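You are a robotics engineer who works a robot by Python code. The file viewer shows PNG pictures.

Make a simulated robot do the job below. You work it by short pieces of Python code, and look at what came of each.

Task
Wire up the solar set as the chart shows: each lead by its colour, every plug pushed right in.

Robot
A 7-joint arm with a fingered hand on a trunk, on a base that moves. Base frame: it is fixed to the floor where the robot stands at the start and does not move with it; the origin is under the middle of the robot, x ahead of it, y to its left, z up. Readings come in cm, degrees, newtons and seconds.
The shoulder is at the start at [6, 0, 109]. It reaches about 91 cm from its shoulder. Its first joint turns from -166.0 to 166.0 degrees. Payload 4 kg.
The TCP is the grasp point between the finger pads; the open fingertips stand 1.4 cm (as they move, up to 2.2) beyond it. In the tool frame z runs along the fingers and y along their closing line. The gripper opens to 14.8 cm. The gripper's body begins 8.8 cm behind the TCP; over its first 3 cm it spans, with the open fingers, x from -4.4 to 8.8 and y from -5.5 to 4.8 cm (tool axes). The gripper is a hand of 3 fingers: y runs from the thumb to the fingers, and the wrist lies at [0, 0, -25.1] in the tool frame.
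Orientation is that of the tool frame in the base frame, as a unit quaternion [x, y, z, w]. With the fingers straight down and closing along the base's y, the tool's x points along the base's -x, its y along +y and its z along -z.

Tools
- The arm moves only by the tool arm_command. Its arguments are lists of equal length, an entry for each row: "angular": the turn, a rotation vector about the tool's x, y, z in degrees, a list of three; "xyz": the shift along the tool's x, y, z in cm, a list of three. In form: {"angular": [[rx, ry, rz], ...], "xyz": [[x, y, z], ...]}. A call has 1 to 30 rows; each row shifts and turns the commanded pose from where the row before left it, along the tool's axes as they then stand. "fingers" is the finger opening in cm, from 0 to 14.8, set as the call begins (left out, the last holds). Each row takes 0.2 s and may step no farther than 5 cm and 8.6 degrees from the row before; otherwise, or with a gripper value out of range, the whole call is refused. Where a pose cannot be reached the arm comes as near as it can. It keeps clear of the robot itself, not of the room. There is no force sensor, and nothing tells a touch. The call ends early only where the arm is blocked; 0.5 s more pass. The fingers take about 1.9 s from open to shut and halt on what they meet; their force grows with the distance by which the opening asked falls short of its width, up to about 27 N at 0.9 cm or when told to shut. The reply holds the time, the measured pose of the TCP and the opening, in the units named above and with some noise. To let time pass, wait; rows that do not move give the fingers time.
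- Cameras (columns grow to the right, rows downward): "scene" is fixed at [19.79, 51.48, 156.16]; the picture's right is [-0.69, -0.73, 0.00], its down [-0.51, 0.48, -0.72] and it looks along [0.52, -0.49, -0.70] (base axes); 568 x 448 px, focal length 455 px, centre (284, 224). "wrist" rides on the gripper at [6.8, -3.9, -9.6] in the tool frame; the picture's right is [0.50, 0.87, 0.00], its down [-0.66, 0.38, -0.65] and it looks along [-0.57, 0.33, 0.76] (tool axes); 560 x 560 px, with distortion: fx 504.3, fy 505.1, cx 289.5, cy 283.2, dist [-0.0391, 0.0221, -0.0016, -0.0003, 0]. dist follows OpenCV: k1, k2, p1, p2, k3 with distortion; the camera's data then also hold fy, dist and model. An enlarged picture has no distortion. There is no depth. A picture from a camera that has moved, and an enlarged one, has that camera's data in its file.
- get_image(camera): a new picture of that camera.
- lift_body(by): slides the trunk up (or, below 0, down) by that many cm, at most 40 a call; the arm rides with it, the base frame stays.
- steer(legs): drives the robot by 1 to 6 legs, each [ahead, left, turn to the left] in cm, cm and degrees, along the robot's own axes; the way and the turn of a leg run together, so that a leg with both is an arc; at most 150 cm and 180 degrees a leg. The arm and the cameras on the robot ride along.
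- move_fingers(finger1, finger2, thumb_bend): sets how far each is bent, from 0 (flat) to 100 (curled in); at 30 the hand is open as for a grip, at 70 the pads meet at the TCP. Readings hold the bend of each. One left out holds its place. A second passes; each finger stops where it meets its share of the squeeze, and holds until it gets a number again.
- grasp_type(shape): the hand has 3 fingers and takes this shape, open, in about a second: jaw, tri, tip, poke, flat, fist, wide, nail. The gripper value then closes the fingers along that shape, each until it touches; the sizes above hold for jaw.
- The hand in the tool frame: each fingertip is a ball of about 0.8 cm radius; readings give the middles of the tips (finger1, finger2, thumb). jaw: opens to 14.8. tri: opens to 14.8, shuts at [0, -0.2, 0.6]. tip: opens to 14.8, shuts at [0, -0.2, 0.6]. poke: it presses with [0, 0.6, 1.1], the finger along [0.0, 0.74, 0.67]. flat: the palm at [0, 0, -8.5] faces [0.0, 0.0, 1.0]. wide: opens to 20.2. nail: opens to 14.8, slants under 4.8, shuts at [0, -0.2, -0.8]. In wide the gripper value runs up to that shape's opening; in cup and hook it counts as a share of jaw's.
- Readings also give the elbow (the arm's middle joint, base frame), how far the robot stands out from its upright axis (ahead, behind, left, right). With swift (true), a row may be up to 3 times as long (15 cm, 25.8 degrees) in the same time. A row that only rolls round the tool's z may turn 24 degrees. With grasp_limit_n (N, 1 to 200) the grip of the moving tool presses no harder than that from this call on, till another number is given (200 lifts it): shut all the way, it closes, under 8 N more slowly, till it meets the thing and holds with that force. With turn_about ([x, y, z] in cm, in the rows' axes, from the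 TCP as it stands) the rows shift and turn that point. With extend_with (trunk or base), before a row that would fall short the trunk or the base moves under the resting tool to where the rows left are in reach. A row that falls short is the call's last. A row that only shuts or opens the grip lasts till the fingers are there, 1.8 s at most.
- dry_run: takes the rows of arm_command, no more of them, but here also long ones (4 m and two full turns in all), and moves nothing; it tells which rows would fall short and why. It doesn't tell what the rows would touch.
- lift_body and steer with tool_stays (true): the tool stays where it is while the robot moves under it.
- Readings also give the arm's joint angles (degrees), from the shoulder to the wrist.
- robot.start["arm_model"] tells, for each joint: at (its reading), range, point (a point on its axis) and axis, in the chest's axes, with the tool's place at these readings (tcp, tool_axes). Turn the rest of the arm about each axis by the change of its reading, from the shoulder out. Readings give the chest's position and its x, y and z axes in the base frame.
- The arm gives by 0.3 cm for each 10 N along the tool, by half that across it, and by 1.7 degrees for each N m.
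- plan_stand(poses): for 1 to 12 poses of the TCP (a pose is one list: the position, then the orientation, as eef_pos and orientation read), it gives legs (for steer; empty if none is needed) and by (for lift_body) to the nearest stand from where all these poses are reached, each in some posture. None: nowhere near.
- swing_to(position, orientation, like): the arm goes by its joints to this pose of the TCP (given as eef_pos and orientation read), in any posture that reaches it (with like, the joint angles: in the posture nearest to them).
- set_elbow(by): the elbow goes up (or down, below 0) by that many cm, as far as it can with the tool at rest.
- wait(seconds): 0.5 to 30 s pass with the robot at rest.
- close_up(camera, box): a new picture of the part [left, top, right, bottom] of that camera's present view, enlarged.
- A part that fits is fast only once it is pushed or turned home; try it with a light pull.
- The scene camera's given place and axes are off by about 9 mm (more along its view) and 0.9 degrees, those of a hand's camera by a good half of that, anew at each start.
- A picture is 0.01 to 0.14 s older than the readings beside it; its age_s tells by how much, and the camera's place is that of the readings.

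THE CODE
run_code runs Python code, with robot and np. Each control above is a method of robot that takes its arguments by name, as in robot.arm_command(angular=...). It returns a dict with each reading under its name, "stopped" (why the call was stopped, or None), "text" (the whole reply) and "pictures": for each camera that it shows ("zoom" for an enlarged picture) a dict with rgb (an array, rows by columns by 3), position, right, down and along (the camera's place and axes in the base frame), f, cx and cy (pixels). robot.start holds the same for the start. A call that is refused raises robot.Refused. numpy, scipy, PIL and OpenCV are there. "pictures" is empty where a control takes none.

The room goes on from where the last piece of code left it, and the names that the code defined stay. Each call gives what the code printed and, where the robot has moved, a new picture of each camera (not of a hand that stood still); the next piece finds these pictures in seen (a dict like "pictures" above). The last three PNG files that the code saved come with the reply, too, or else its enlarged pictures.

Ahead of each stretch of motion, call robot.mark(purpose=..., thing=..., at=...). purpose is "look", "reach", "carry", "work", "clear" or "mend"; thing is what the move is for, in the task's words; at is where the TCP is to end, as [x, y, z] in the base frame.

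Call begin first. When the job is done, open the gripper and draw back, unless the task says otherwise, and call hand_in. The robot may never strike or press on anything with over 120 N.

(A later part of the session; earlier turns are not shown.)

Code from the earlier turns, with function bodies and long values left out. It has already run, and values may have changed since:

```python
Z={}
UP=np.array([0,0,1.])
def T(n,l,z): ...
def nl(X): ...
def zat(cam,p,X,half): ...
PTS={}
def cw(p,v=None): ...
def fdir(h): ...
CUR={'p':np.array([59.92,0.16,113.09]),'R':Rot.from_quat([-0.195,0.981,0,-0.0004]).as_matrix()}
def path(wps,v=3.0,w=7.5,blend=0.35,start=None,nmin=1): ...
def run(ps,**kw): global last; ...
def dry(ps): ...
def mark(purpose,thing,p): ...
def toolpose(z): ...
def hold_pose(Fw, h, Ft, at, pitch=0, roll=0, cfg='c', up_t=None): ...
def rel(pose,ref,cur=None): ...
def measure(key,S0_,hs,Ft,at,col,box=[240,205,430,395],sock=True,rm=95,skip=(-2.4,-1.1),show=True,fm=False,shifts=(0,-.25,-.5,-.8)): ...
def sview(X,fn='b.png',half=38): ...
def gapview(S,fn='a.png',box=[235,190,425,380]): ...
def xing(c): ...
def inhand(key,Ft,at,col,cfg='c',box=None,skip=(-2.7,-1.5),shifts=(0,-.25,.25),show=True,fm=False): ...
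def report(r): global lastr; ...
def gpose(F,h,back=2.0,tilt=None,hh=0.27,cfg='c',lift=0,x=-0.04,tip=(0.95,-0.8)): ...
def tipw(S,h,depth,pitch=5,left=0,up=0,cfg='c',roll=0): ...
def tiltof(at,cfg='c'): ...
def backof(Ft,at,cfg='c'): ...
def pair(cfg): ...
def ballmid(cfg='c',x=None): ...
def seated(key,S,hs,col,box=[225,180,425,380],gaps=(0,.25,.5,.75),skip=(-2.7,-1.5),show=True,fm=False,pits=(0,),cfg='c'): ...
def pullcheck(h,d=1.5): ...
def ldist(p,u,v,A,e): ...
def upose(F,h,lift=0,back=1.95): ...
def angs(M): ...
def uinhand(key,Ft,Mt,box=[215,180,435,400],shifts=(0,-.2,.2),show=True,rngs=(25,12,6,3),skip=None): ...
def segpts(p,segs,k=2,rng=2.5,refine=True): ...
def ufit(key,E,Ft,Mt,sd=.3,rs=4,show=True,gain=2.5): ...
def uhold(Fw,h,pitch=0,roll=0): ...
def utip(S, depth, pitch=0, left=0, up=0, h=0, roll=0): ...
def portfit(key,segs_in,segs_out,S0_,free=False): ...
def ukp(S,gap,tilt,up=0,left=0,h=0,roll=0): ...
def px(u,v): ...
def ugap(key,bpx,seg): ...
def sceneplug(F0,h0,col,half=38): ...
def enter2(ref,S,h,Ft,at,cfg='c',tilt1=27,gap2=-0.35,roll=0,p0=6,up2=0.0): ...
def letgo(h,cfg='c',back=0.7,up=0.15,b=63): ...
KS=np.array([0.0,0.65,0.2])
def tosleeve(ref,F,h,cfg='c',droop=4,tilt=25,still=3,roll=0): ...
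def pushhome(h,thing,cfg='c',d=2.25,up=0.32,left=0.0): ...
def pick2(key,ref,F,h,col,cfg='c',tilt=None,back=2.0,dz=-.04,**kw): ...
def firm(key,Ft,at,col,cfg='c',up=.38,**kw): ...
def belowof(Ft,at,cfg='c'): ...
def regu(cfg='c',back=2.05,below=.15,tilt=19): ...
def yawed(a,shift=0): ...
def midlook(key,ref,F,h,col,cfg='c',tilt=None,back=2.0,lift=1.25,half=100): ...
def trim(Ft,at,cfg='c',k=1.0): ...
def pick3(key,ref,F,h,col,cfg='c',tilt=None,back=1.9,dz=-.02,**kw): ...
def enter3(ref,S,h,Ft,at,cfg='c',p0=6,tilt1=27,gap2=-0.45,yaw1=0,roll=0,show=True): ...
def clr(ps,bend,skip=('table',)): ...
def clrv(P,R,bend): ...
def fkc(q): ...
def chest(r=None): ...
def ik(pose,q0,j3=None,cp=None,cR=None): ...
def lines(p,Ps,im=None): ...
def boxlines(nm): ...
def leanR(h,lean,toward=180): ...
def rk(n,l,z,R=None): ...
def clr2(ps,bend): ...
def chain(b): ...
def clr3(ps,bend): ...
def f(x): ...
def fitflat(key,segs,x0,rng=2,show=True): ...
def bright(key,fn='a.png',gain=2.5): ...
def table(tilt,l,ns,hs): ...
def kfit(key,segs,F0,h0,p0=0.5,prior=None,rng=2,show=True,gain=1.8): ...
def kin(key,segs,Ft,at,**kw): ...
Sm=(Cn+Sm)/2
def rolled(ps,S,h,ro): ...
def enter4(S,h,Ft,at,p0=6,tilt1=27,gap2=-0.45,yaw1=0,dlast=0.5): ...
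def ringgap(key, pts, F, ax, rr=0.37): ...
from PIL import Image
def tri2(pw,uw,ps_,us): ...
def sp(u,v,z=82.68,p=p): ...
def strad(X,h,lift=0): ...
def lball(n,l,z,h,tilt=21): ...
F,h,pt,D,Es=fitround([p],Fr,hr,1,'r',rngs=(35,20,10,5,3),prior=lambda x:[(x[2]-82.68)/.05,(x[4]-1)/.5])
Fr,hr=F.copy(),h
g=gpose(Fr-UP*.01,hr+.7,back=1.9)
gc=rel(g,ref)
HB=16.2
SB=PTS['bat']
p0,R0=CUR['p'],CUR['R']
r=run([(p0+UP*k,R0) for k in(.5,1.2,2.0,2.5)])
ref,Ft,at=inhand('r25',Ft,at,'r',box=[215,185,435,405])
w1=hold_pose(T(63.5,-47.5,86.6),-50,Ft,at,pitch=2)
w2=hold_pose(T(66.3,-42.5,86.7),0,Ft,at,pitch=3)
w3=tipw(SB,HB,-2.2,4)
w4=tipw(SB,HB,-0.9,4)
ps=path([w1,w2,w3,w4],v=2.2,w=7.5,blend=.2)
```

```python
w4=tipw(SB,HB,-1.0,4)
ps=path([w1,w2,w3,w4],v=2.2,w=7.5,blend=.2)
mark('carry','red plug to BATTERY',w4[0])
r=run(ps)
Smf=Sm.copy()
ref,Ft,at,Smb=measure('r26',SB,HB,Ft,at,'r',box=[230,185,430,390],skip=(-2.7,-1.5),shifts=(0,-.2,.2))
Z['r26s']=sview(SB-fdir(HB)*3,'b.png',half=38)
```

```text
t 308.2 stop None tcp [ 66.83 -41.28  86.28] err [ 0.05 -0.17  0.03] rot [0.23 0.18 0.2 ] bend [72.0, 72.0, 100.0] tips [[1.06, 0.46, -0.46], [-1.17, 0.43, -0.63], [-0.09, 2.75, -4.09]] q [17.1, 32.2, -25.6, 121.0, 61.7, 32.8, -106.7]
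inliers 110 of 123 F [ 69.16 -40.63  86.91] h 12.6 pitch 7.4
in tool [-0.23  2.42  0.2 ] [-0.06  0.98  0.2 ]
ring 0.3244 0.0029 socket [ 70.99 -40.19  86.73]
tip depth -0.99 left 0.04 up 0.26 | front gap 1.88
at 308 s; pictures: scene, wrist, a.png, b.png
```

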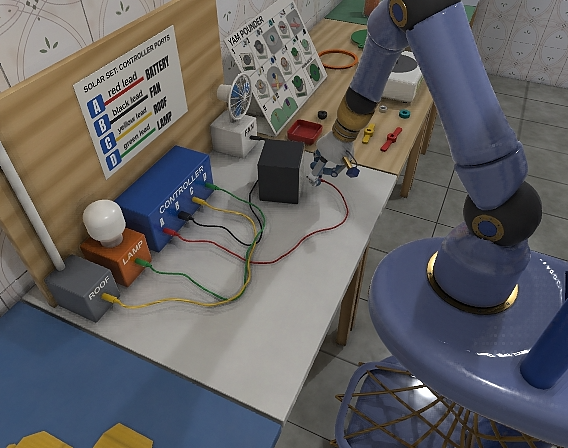

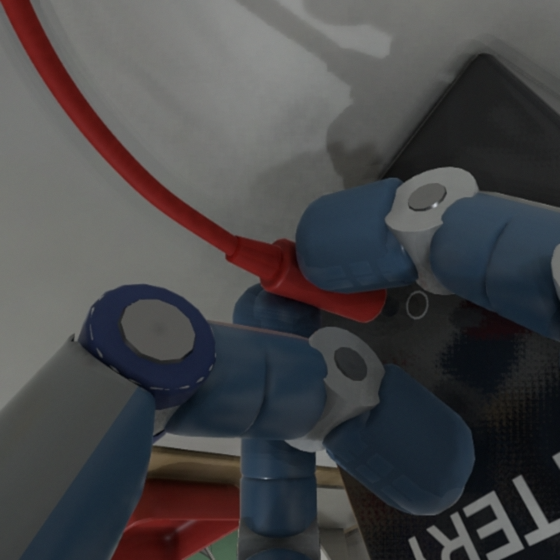

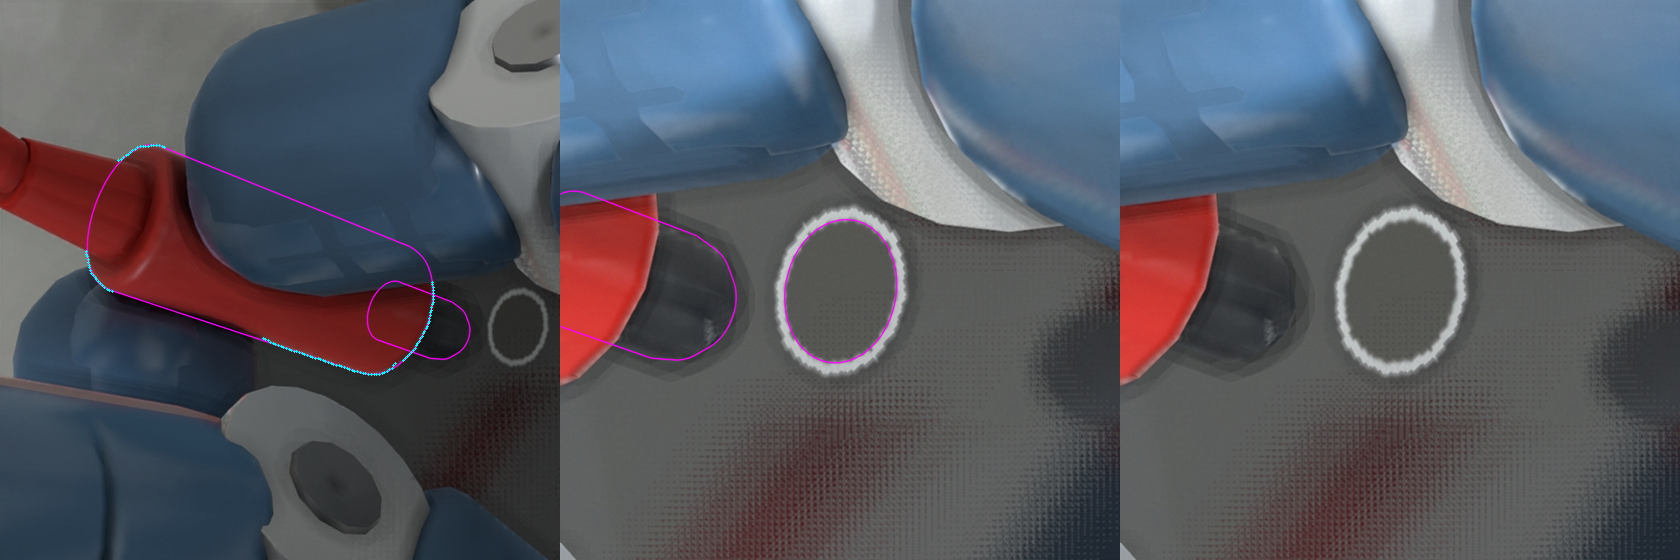

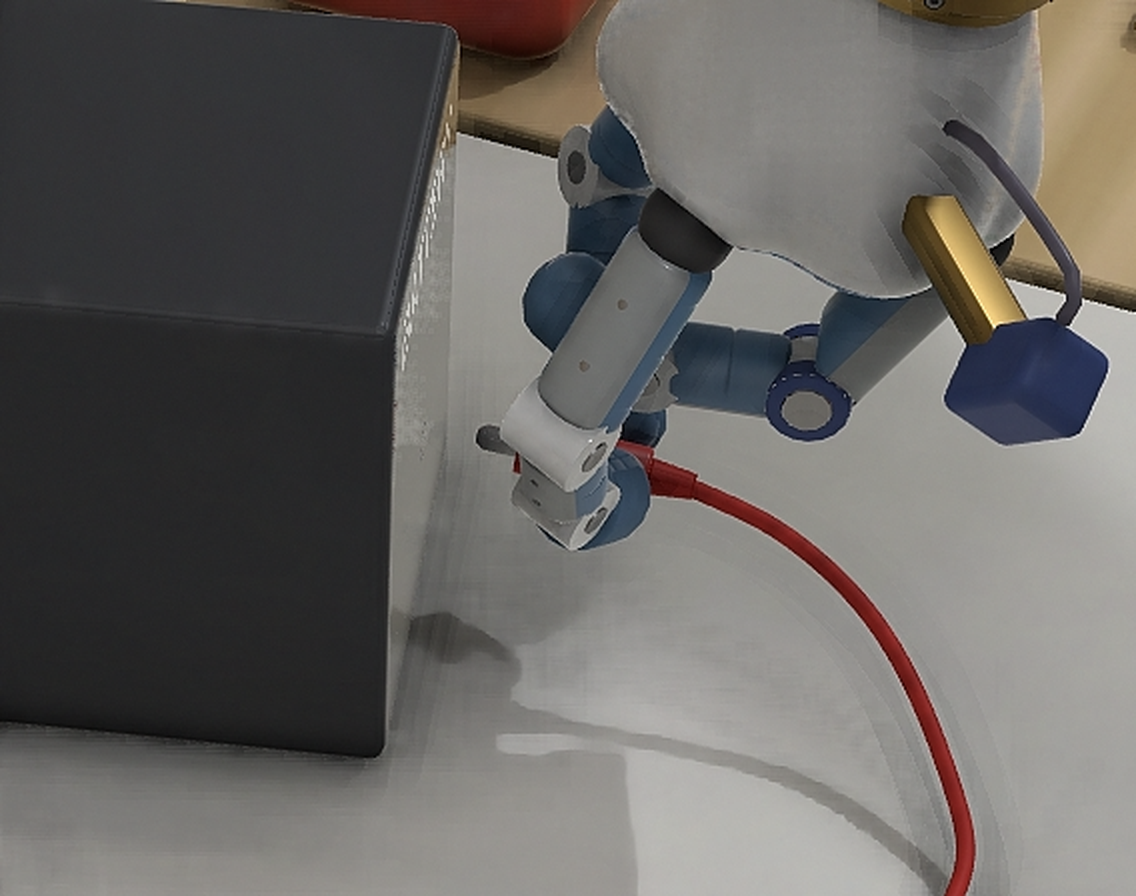

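```python
print(tiltof(at),backof(Ft,at),belowof(Ft,at))
ps=enter3(ref,Smb,HB,Ft,at,p0=7,tilt1=27,gap2=-0.45)
for q in ps: print(nl(q[0]),nl(q[0]+q[1]@Ft),'%.1f %s'%clr([q],['n','n',100]))
dry(ps)
```

```text
11.600839694130451 2.085765876092082 0.33073930200255225
[('bat', (0.0, 'f2')), ('table', (3.96, 'f1'))]
[('bat', (0.02, 'f2')), ('table', (4.12, 'f1'))]
[('bat', (-0.53, 'f2')), ('table', (4.29, 'f1'))]
[ 67.3  -41.21  86.01] [ 69.59 -40.64  86.6 ] 1.1 bat/f2
[ 67.54 -41.14  86.01] [ 69.84 -40.57  86.6 ] 0.8 bat/f2
[ 67.78 -41.07  86.01] [ 70.08 -40.5   86.6 ] 0.6 bat/f2
[ 68.02 -41.    86.01] [ 70.32 -40.43  86.6 ] 0.3 bat/f2
[ 68.26 -40.93  86.01] [ 70.56 -40.36  86.6 ] 0.1 bat/f2
[ 68.29 -40.92  86.16] [ 70.55 -40.36  86.86] 0.2 bat/f2
[ 68.34 -40.91  86.31] [ 70.57 -40.35  87.13] 0.2 bat/f2
[ 68.39 -40.89  86.3 ] [ 70.57 -40.35  87.23] 0.3 bat/f2
[ 68.58 -40.84  86.3 ] [ 70.77 -40.29  87.23] 0.1 bat/f2
[ 68.85 -40.76  86.3 ] [ 71.03 -40.22  87.23] -0.2 bat/f2
[ 69.11 -40.68  86.3 ] [ 71.29 -40.14  87.23] -0.4 bat/f2
11 rows every row is in reach
fingertips at the last pose, as now bent (base frame): [[78.7, -12.0, 87.0], [80.1, -13.8, 87.1], [79.7, -12.5, 91.3]]
at 308 s; pictures: scene, wrist
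```

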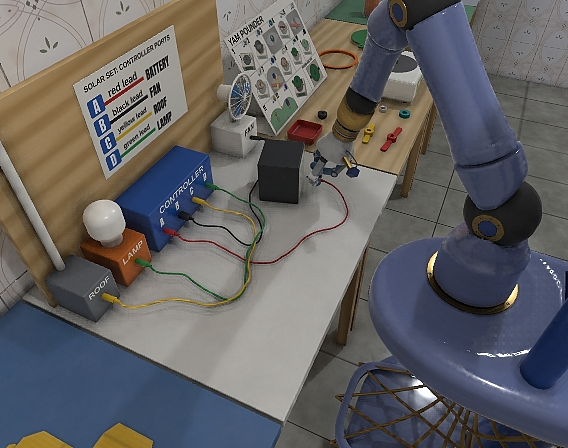

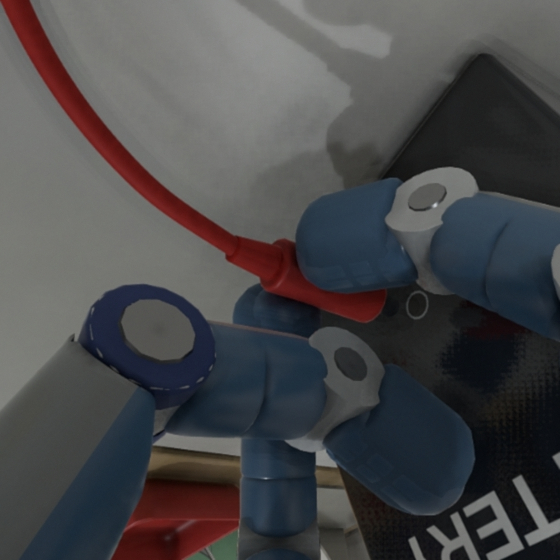

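```python
ps=enter3(ref,Smb,HB,Ft,at,p0=7,tilt1=27,gap2=-0.4,yaw1=-3)
mark('work','red plug into BATTERY',ps[-1][0])
r=run(ps)
ref,Ft,at=seated('r27',Smb,HB,'r',box=[205,175,415,385],pits=(-6,-2,2,6),gaps=(.2,.45,.7))
Z['r27s']=sview(SB-fdir(HB)*3,'b.png',half=38)
```

```text
[('bat', (0.0, 'f2')), ('table', (3.96, 'f1'))]
[('bat', (0.15, 'f2')), ('table', (4.12, 'f1'))]
[('bat', (-0.31, 'f2')), ('table', (4.29, 'f1'))]
t 310.7 stop None tcp [ 68.96 -40.93  86.4 ] err [-0.11 -0.24  0.1 ] rot [-0.01 -0.21 -0.2 ] bend [73.0, 73.0, 100.0] tips [[1.09, 0.19, -0.56], [-1.2, 0.09, -0.67], [-0.09, 2.75, -4.09]] q [25.1, 31.8, -17.1, 123.1, 77.1, 30.5, -123.6]
inl 107 of 109 h -0.0 pitch -1.8 gap 0.42 left -0.12 up 0.05 | ring gap 0.43 (arc 12) | tilt 29.1 below 0.30 back 1.97
at 311 s; pictures: scene, wrist, a.png, b.png
```

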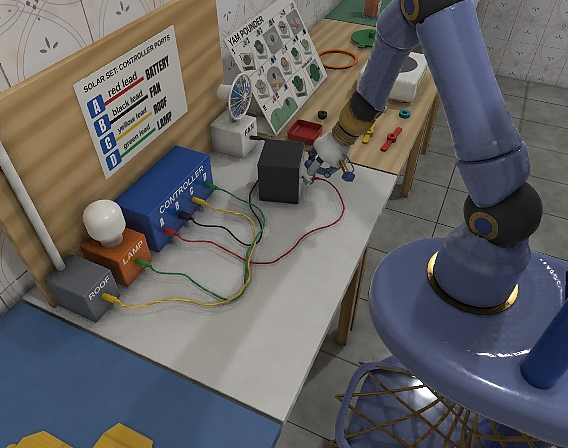

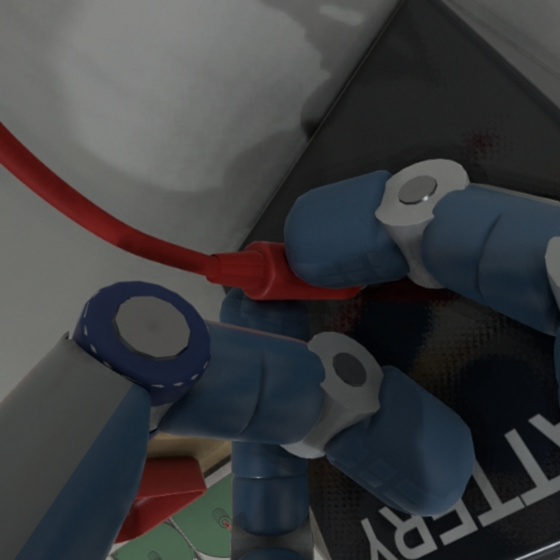

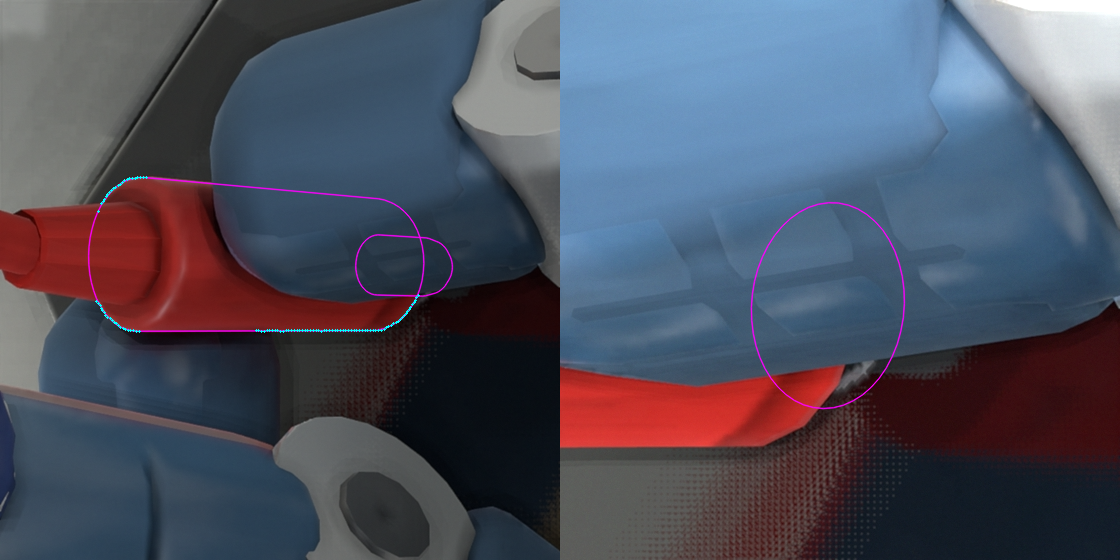

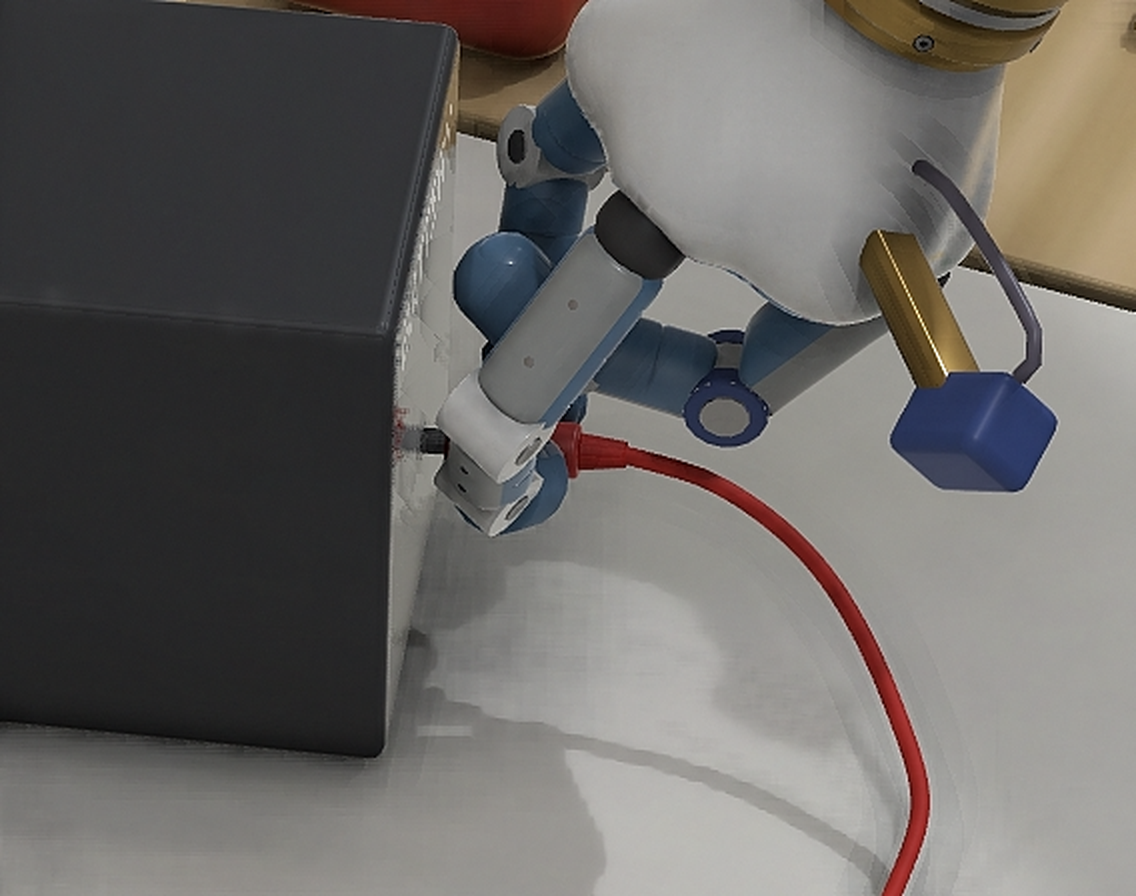

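```python
mark('work','red plug into BATTERY',CUR['p']-fdir(HB)*1.5)
r=letgo(HB,back=0.5,up=0.05)
ref,Ft,at=seated('r28',Smb,HB,'r',box=[205,175,415,385],pits=(-2,2,6),gaps=(.2,.45,.7),skip=None)
Z['r28s']=sview(SB-fdir(HB)*3,'b.png',half=38)
```

```text
t 311.6 stop None tcp [ 68.71 -40.92  86.45] err [ 0.13 -0.09  0.1 ] rot [ 0.05 -0.15 -0.08] bend [72.0, 72.0, 100.0] tips [[1.08, 0.35, -0.46], [-1.2, 0.17, -0.64], [0.0, 2.7, -4.15]] q [25.5, 31.6, -17.2, 123.3, 77.0, 30.8, -124.0]
t 312.9 stop None tcp [ 68.7  -40.93  86.43] err [ 0.11 -0.11  0.08] rot [ 0.05 -0.15 -0.08] bend [68.0, 68.0, 100.0] tips [[1.43, 0.87, 0.02], [-1.29, 0.68, 0.04], [-0.01, 2.75, -4.27]] q [25.5, 31.6, -17.2, 123.3, 77.0, 30.8, -124.0]
inl 194 of 207 h -1.4 pitch -0.2 gap 0.36 left -0.04 up -0.07 | ring gap 0.47 (arc 27) | tilt 27.4 below 0.15 back 1.30
at 313 s; pictures: scene, wrist, a.png, b.png
```

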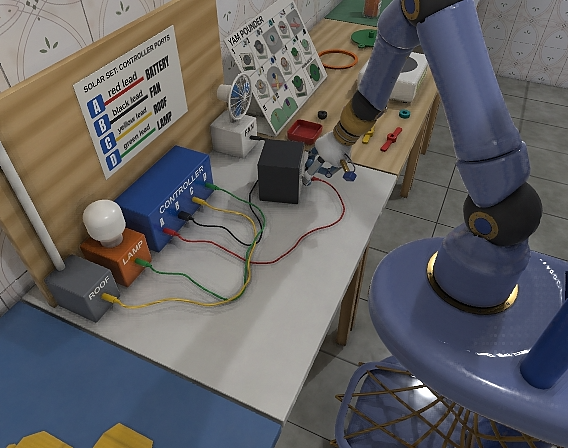

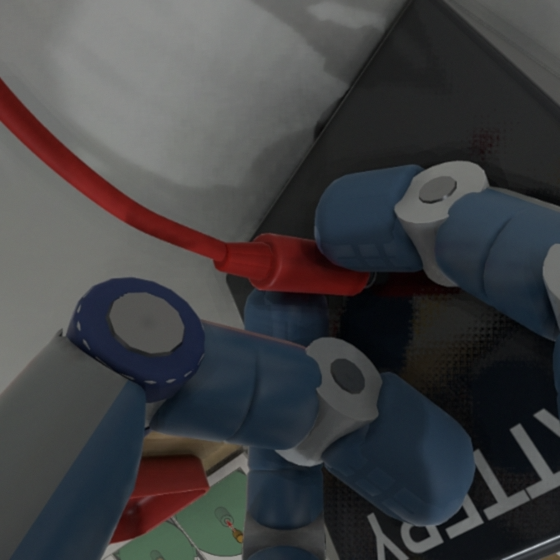

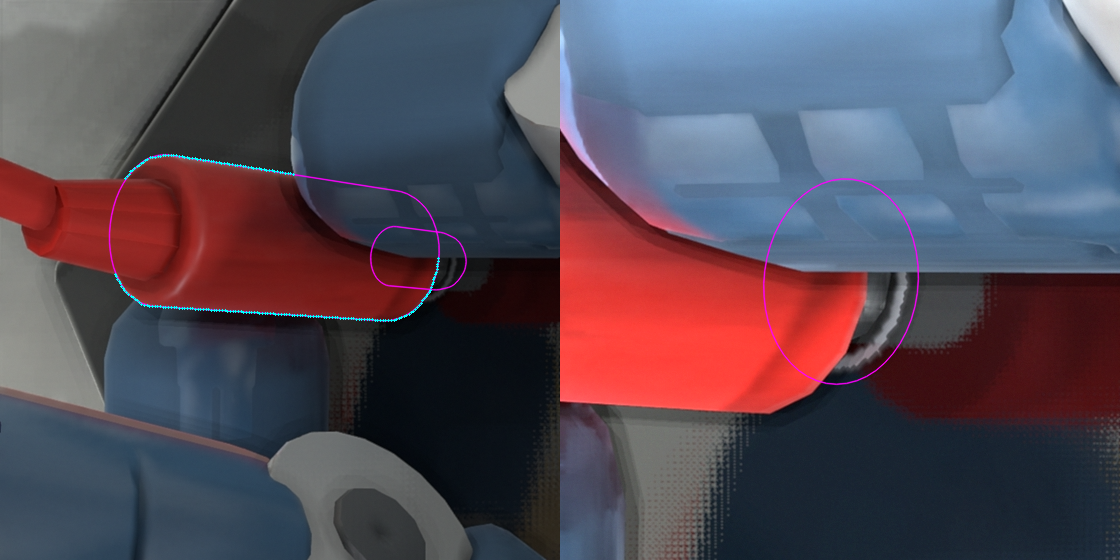

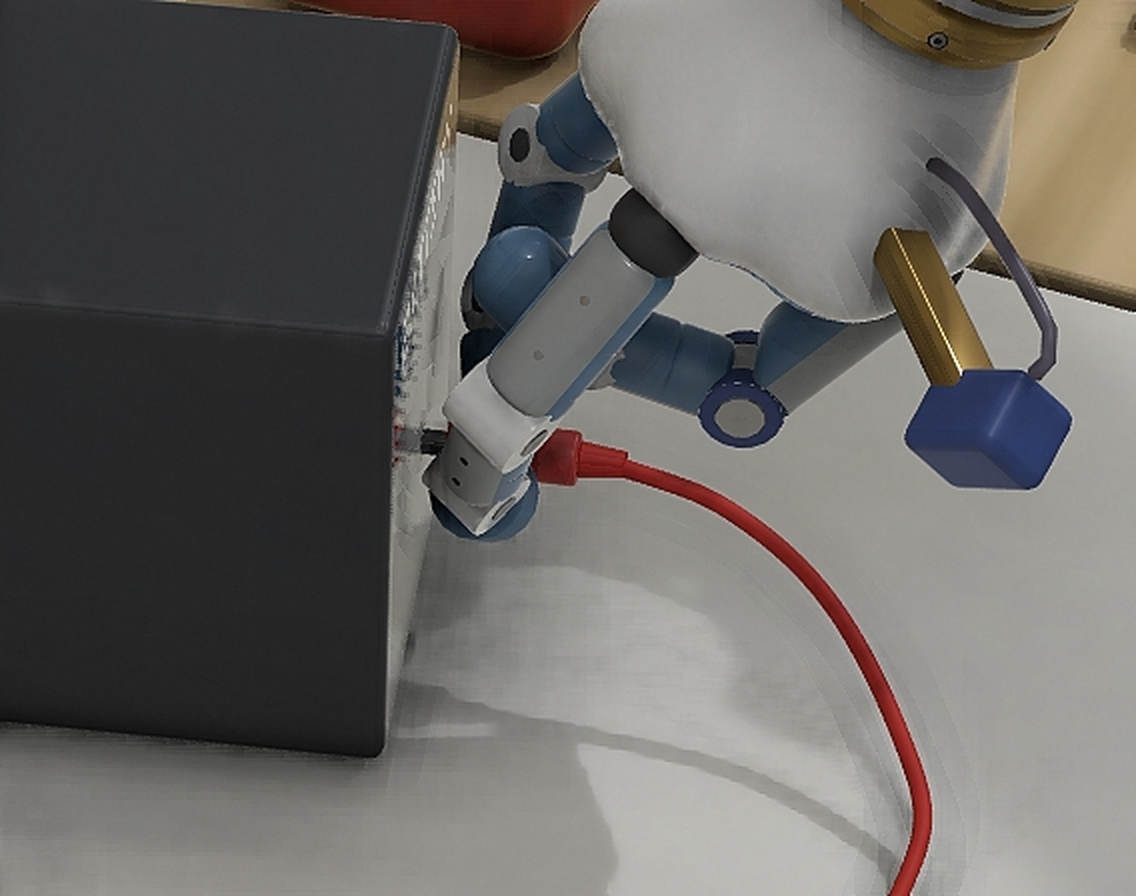

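```python
r=run(tosleeve(ref,ref[0]+ref[1]@Ft,HB))
ref,Ft,at=seated('r29',Smb,HB,'r',box=[250,185,450,385],pits=(-2,2,6),gaps=(.2,.45,.7),skip=None)
print('sleeve in tool',Ft-at*3.4,'KS',KS)
Z['r29s']=sview(SB-fdir(HB)*3,'b.png',half=38)
```

```text
sleeve pose [ 66.75 -41.46  86.28] from [ 68.72 -40.81  86.48]
t 314.7 stop None tcp [ 66.7  -41.52  86.23] err [ 0.08 -0.04  0.07] rot [ 0.35 -0.06 -0.06] bend [63.0, 63.0, 100.0] tips [[1.78, 0.99, 0.61], [-1.86, 1.08, 0.63], [0.08, 2.79, -3.85]] q [25.5, 31.3, -19.4, 123.8, 71.9, 32.3, -120.6]
inl 263 of 274 h -2.1 pitch 0.6 gap 0.34 left 0.06 up -0.12 | ring gap 0.48 (arc 39) | tilt 24.4 below -0.46 back 2.84
sleeve in tool [ 0.06  0.72 -0.03] KS [0.   0.65 0.2 ]
at 315 s; pictures: scene, wrist, a.png, b.png
```

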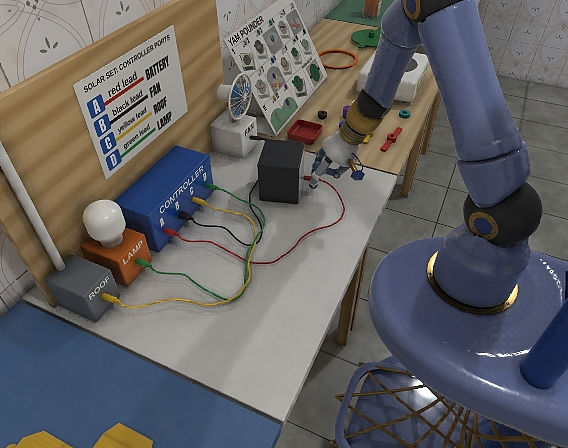

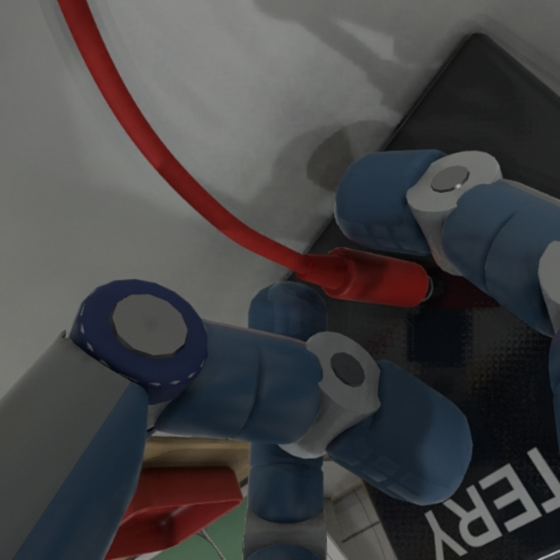

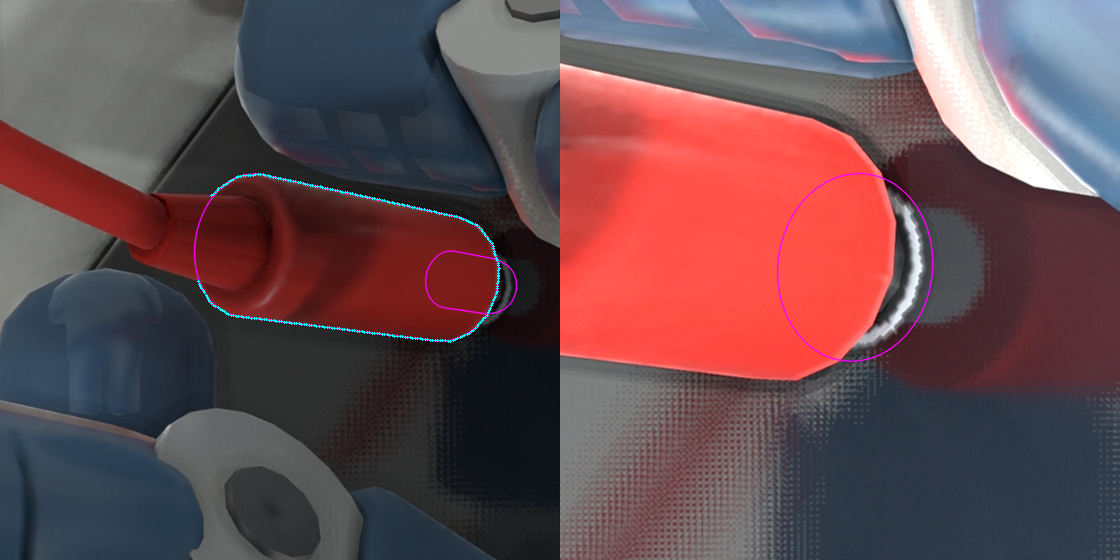

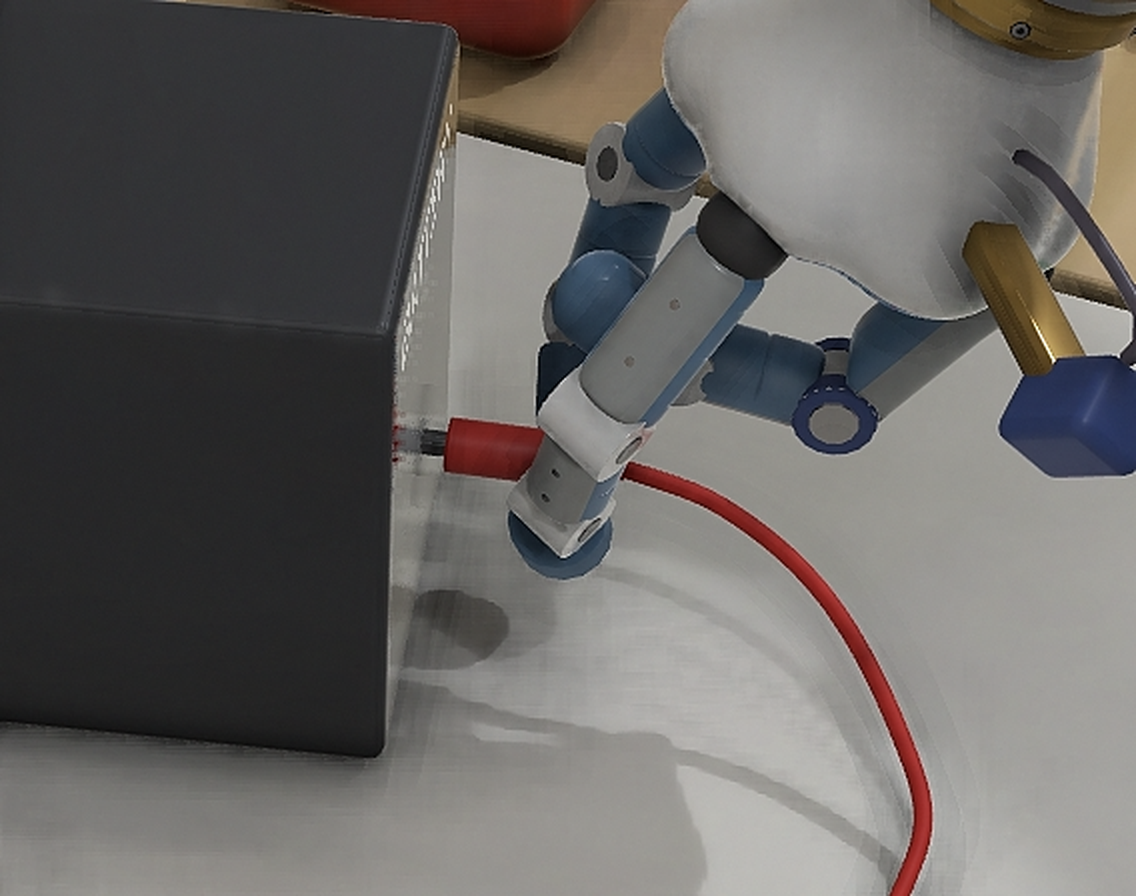

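```python
r=trim(Ft,at)
r=pushhome(HB,'red plug into BATTERY',up=0.05,d=2.25,left=-0.08)
ref,Ft,at=seated('r30',Smb,HB,'r',box=[215,180,415,380],pits=(-2,2),gaps=(0,.2,.45),skip=(-2.7,-1.5))
Pw,Rw=ref;d=Pw+Rw@ballmid()-Smb;print('balls',d@fdir(HB),d@np.cross(UP,fdir(HB)),d[2])
Z['r30s']=sview(SB-fdir(HB)*3,'b.png',half=38)
```

```text
trim [-0.05  0.05  0.23]
t 315.4 stop None tcp [ 66.65 -41.62  86.47] err [ 0.09 -0.19  0.08] rot [ 0.35 -0.06 -0.06] bend [63.0, 63.0, 100.0] tips [[1.78, 0.99, 0.61], [-1.86, 1.08, 0.63], [0.08, 2.79, -3.85]] q [25.4, 31.0, -19.6, 123.8, 71.3, 32.4, -120.1]
t 316.5 stop None tcp [ 66.79 -41.44  86.48] err [ 0.22 -0.01  0.09] rot [ 0.27 -0.13 -0.09] bend [70.0, 71.0, 100.0] tips [[0.99, 0.42, 0.18], [-0.94, 0.44, 0.29], [0.08, 2.79, -3.85]] q [25.3, 31.0, -19.5, 123.7, 71.4, 32.4, -120.0]
t 318.1 stop None tcp [ 68.45 -41.15  86.48] err [-0.3  -0.27  0.04] rot [ 0.29  0.04 -0.18] bend [72.0, 73.0, 100.0] tips [[1.03, -0.26, -0.16], [-0.88, -0.31, -0.11], [0.03, 2.67, -4.22]] q [22.1, 32.3, -21.0, 121.3, 70.7, 32.8, -116.4]
inl 80 of 81 h 0.8 pitch 0.3 gap -0.63 left -0.47 up -0.57 | ring gap 0.46 (arc 13) | tilt 24.5 below 0.31 back 3.76
balls -3.1327501889763054 -0.06473694371625459 -0.27690280939769707
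at 318 s; pictures: scene, wrist, a.png, b.png
```

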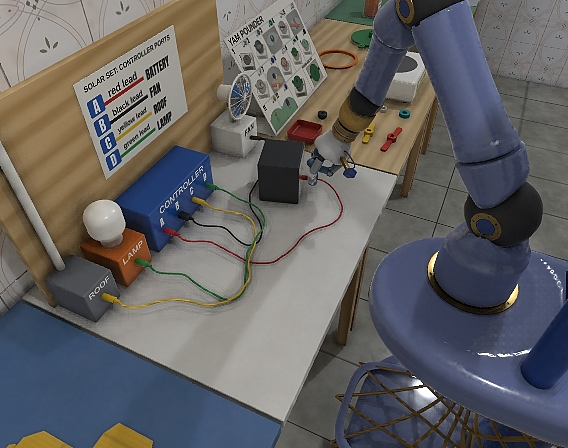

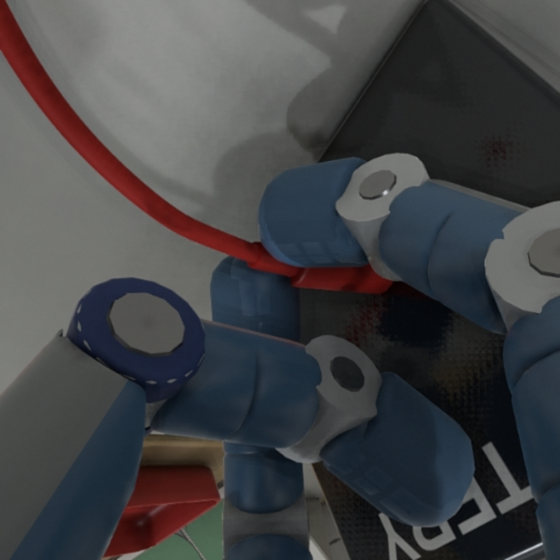

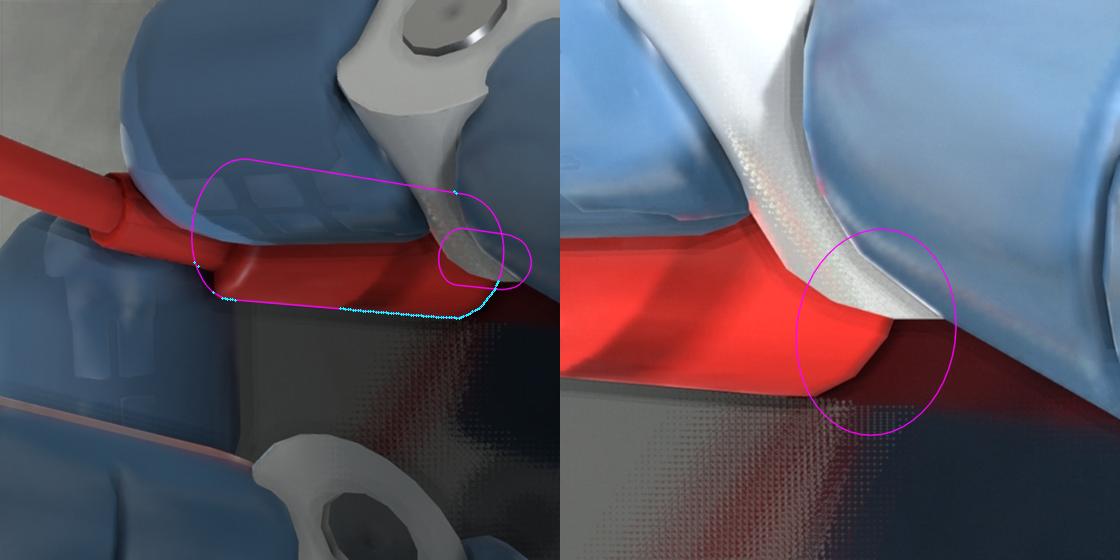

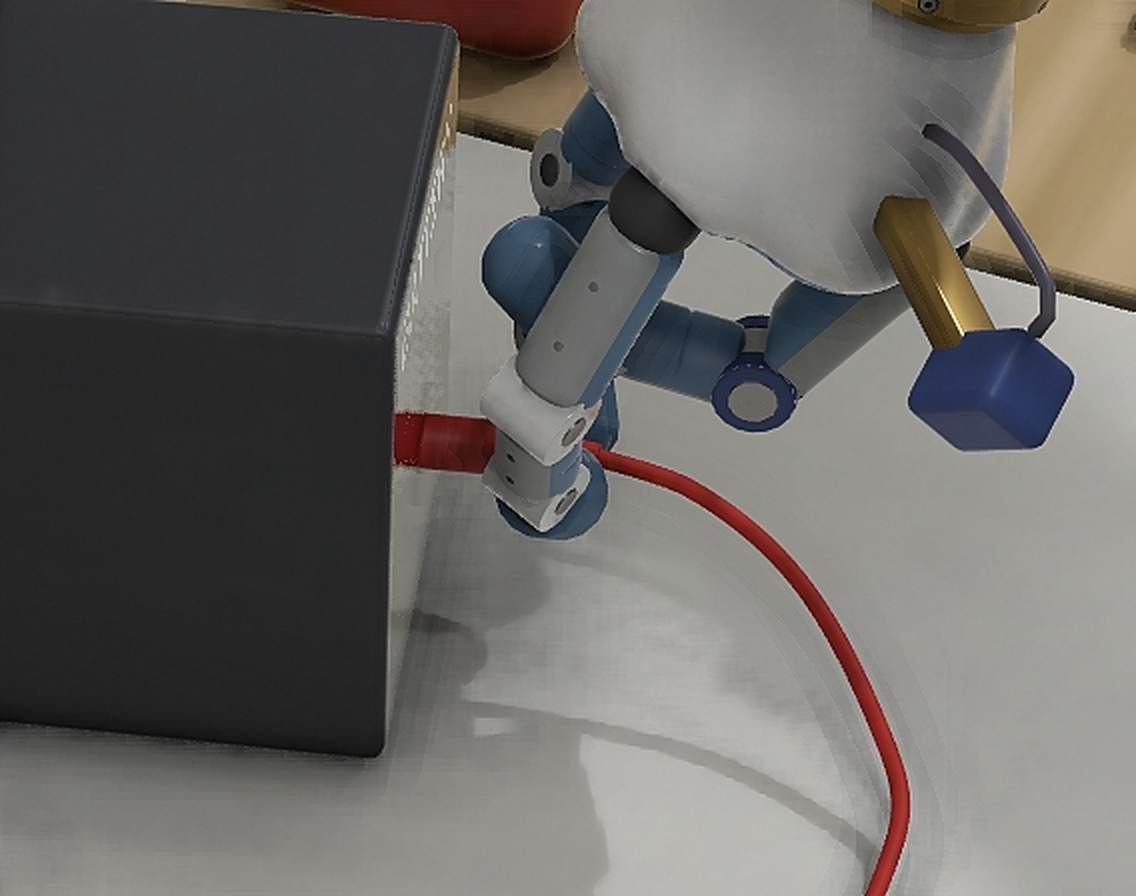

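```python
mark('work','red plug in BATTERY (light pull)',CUR['p']-fdir(HB)*1.95)
r=pullcheck(HB,1.95)
z=gapview(Smb)
Pw,Rw=toolpose(z);d=Pw+Rw@ballmid()-Smb;print('balls',d@fdir(HB),d@np.cross(UP,fdir(HB)),d[2])
Z['r31s']=sview(SB-fdir(HB)*3,'b.png',half=38)
```

```text
t 319.4 stop None tcp [ 67.12 -41.44  86.6 ] err [ 0.24 -0.02  0.16] rot [ 0.33 -0.07  0.04] bend [70.0, 70.0, 100.0] tips [[0.9, 0.46, 0.14], [-0.91, 0.52, 0.16], [0.03, 2.67, -4.22]] q [24.0, 31.3, -20.8, 123.2, 71.6, 33.0, -119.6]
balls -3.672702362316978 -0.06452267373751078 -0.12173741596502907
at 319 s; pictures: scene, wrist, a.png, b.png
```

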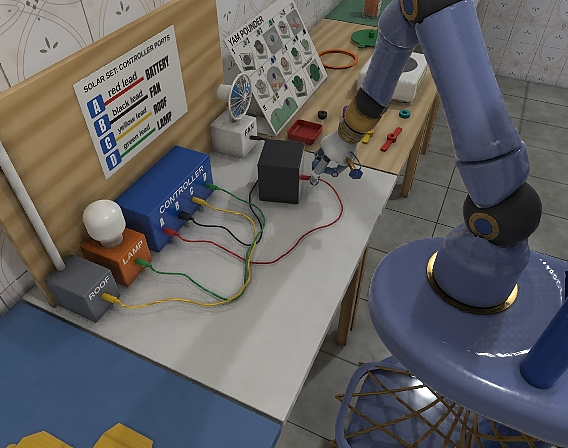

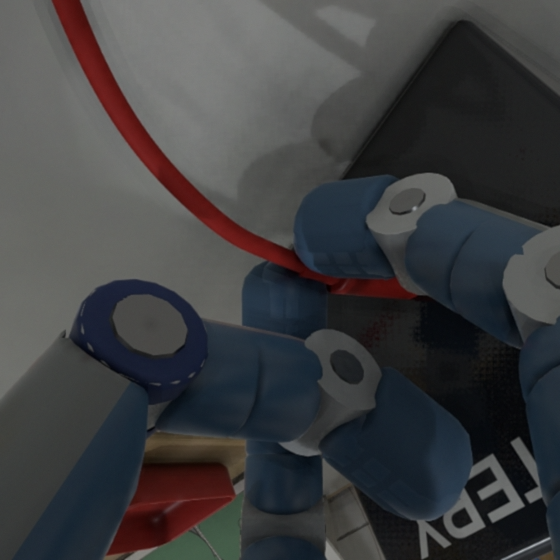

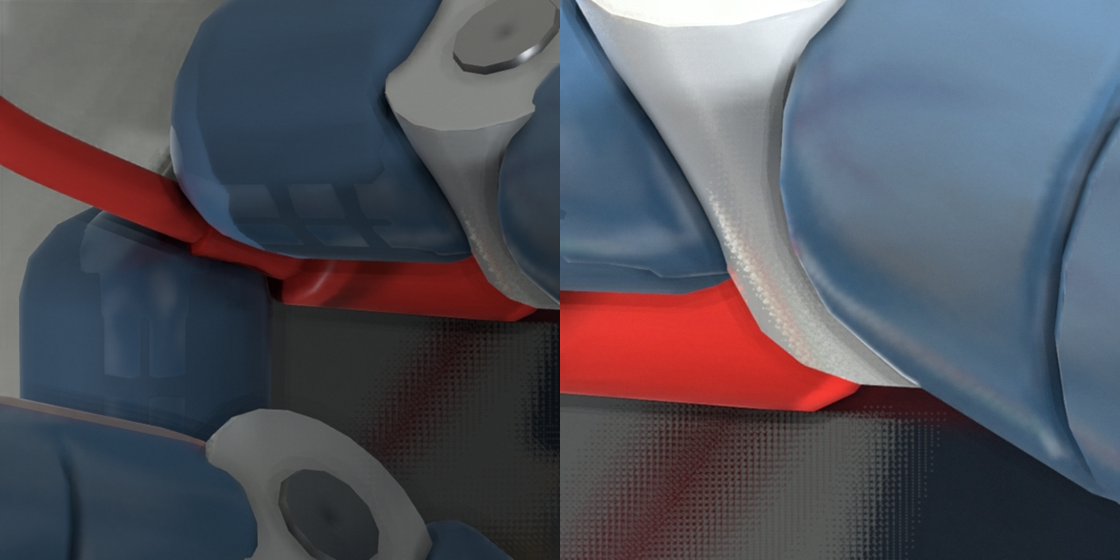

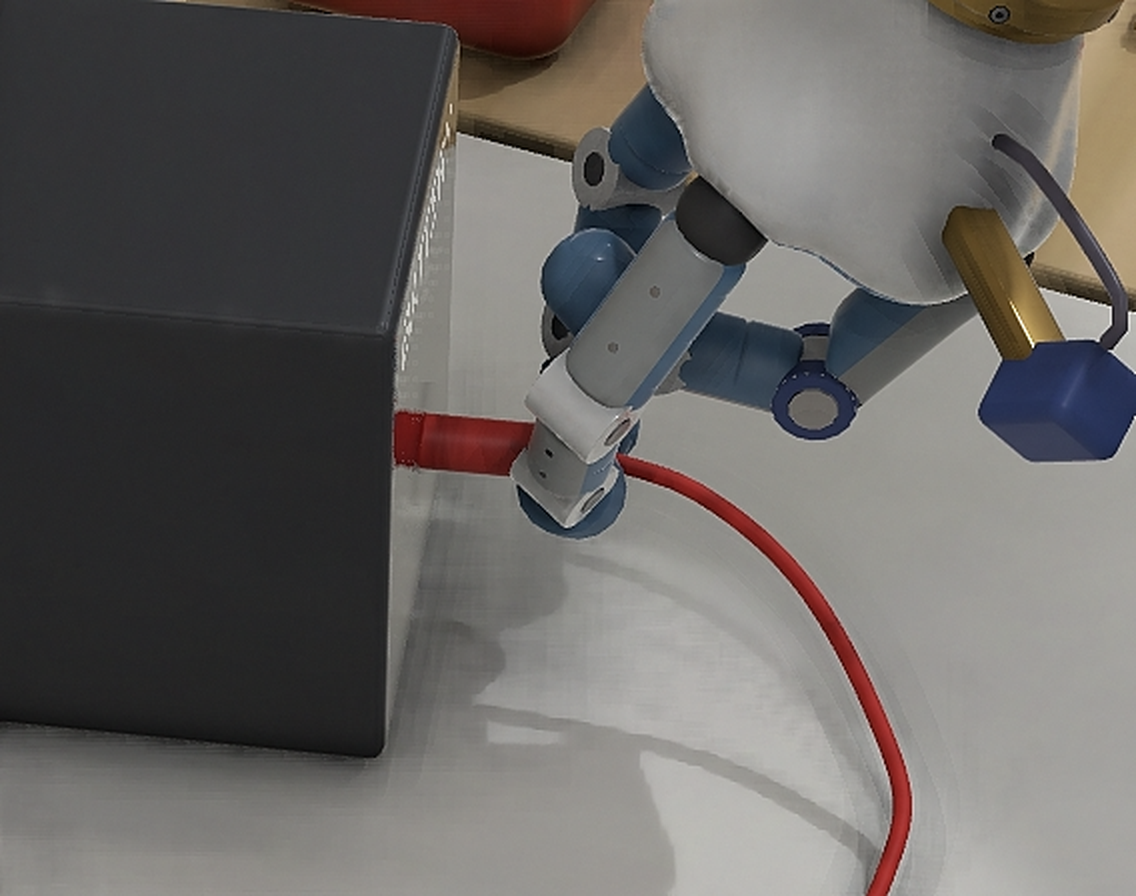

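```python
p0,R0=CUR['p'],CUR['R'];f=fdir(HB);lf=np.cross(UP,f)
pe=p0-f*1.2+UP*4.5-lf*1.0
mark('clear','red plug in BATTERY',pe)
r=robot.move_fingers(finger1=62,finger2=62);report(r)
ps=[(p0+f*.15,R0),(p0+f*.15,R0),(p0+f*.1+UP*.4,R0)]+path([(p0+UP*2.4,R0),(pe,R0)],v=1.8,start=(p0+f*.1+UP*.4,R0))
print(len(ps),clr(ps,[62,62,100]))
r=run(ps)
Z['r32s']=sview(SB-fdir(HB)*3,'b.png',half=38)
Z['r32']=zat('wrist',cw(r['pictures']['wrist']),Smb-f*1.5,90)
Image.fromarray(np.clip(Z['r32']['rgb']*1.8,0,255).astype(np.uint8)).resize((1120,1120),Image.LANCZOS).save('a.png')
```

```text
t 320.7 stop None tcp [ 66.86 -41.49  86.58] err [-0.01 -0.07  0.14] rot [ 0.33 -0.07  0.04] bend [62.0, 62.0, 100.0] tips [[1.87, 1.14, 0.63], [-1.87, 1.02, 0.56], [-0.12, 2.81, -3.78]] q [24.1, 31.3, -20.8, 123.3, 71.6, 33.0, -119.7]
7 (np.float64(1.7112165276781757), 'bat/f2')
t 322.5 stop None tcp [ 66.21 -42.9   91.09] err [ 0.21 -0.18  0.15] rot [ 0.25 -0.15  0.01] bend [62.0, 62.0, 100.0] tips [[2.05, 1.19, 0.54], [-1.87, 1.02, 0.56], [-0.12, 2.81, -3.78]] q [22.4, 25.6, -25.6, 122.2, 60.9, 37.5, -110.4]
Traceback (most recent call last):
  File "code234", line 9, in <module>
    Z['r32']=zat('wrist',cw(r['pictures']['wrist']),Smb-f*1.5,90)
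                            ~~~~~~~~~~~~~^^^^^^^^^
KeyError: 'wrist'
at 323 s; pictures: scene, wrist, b.png
```

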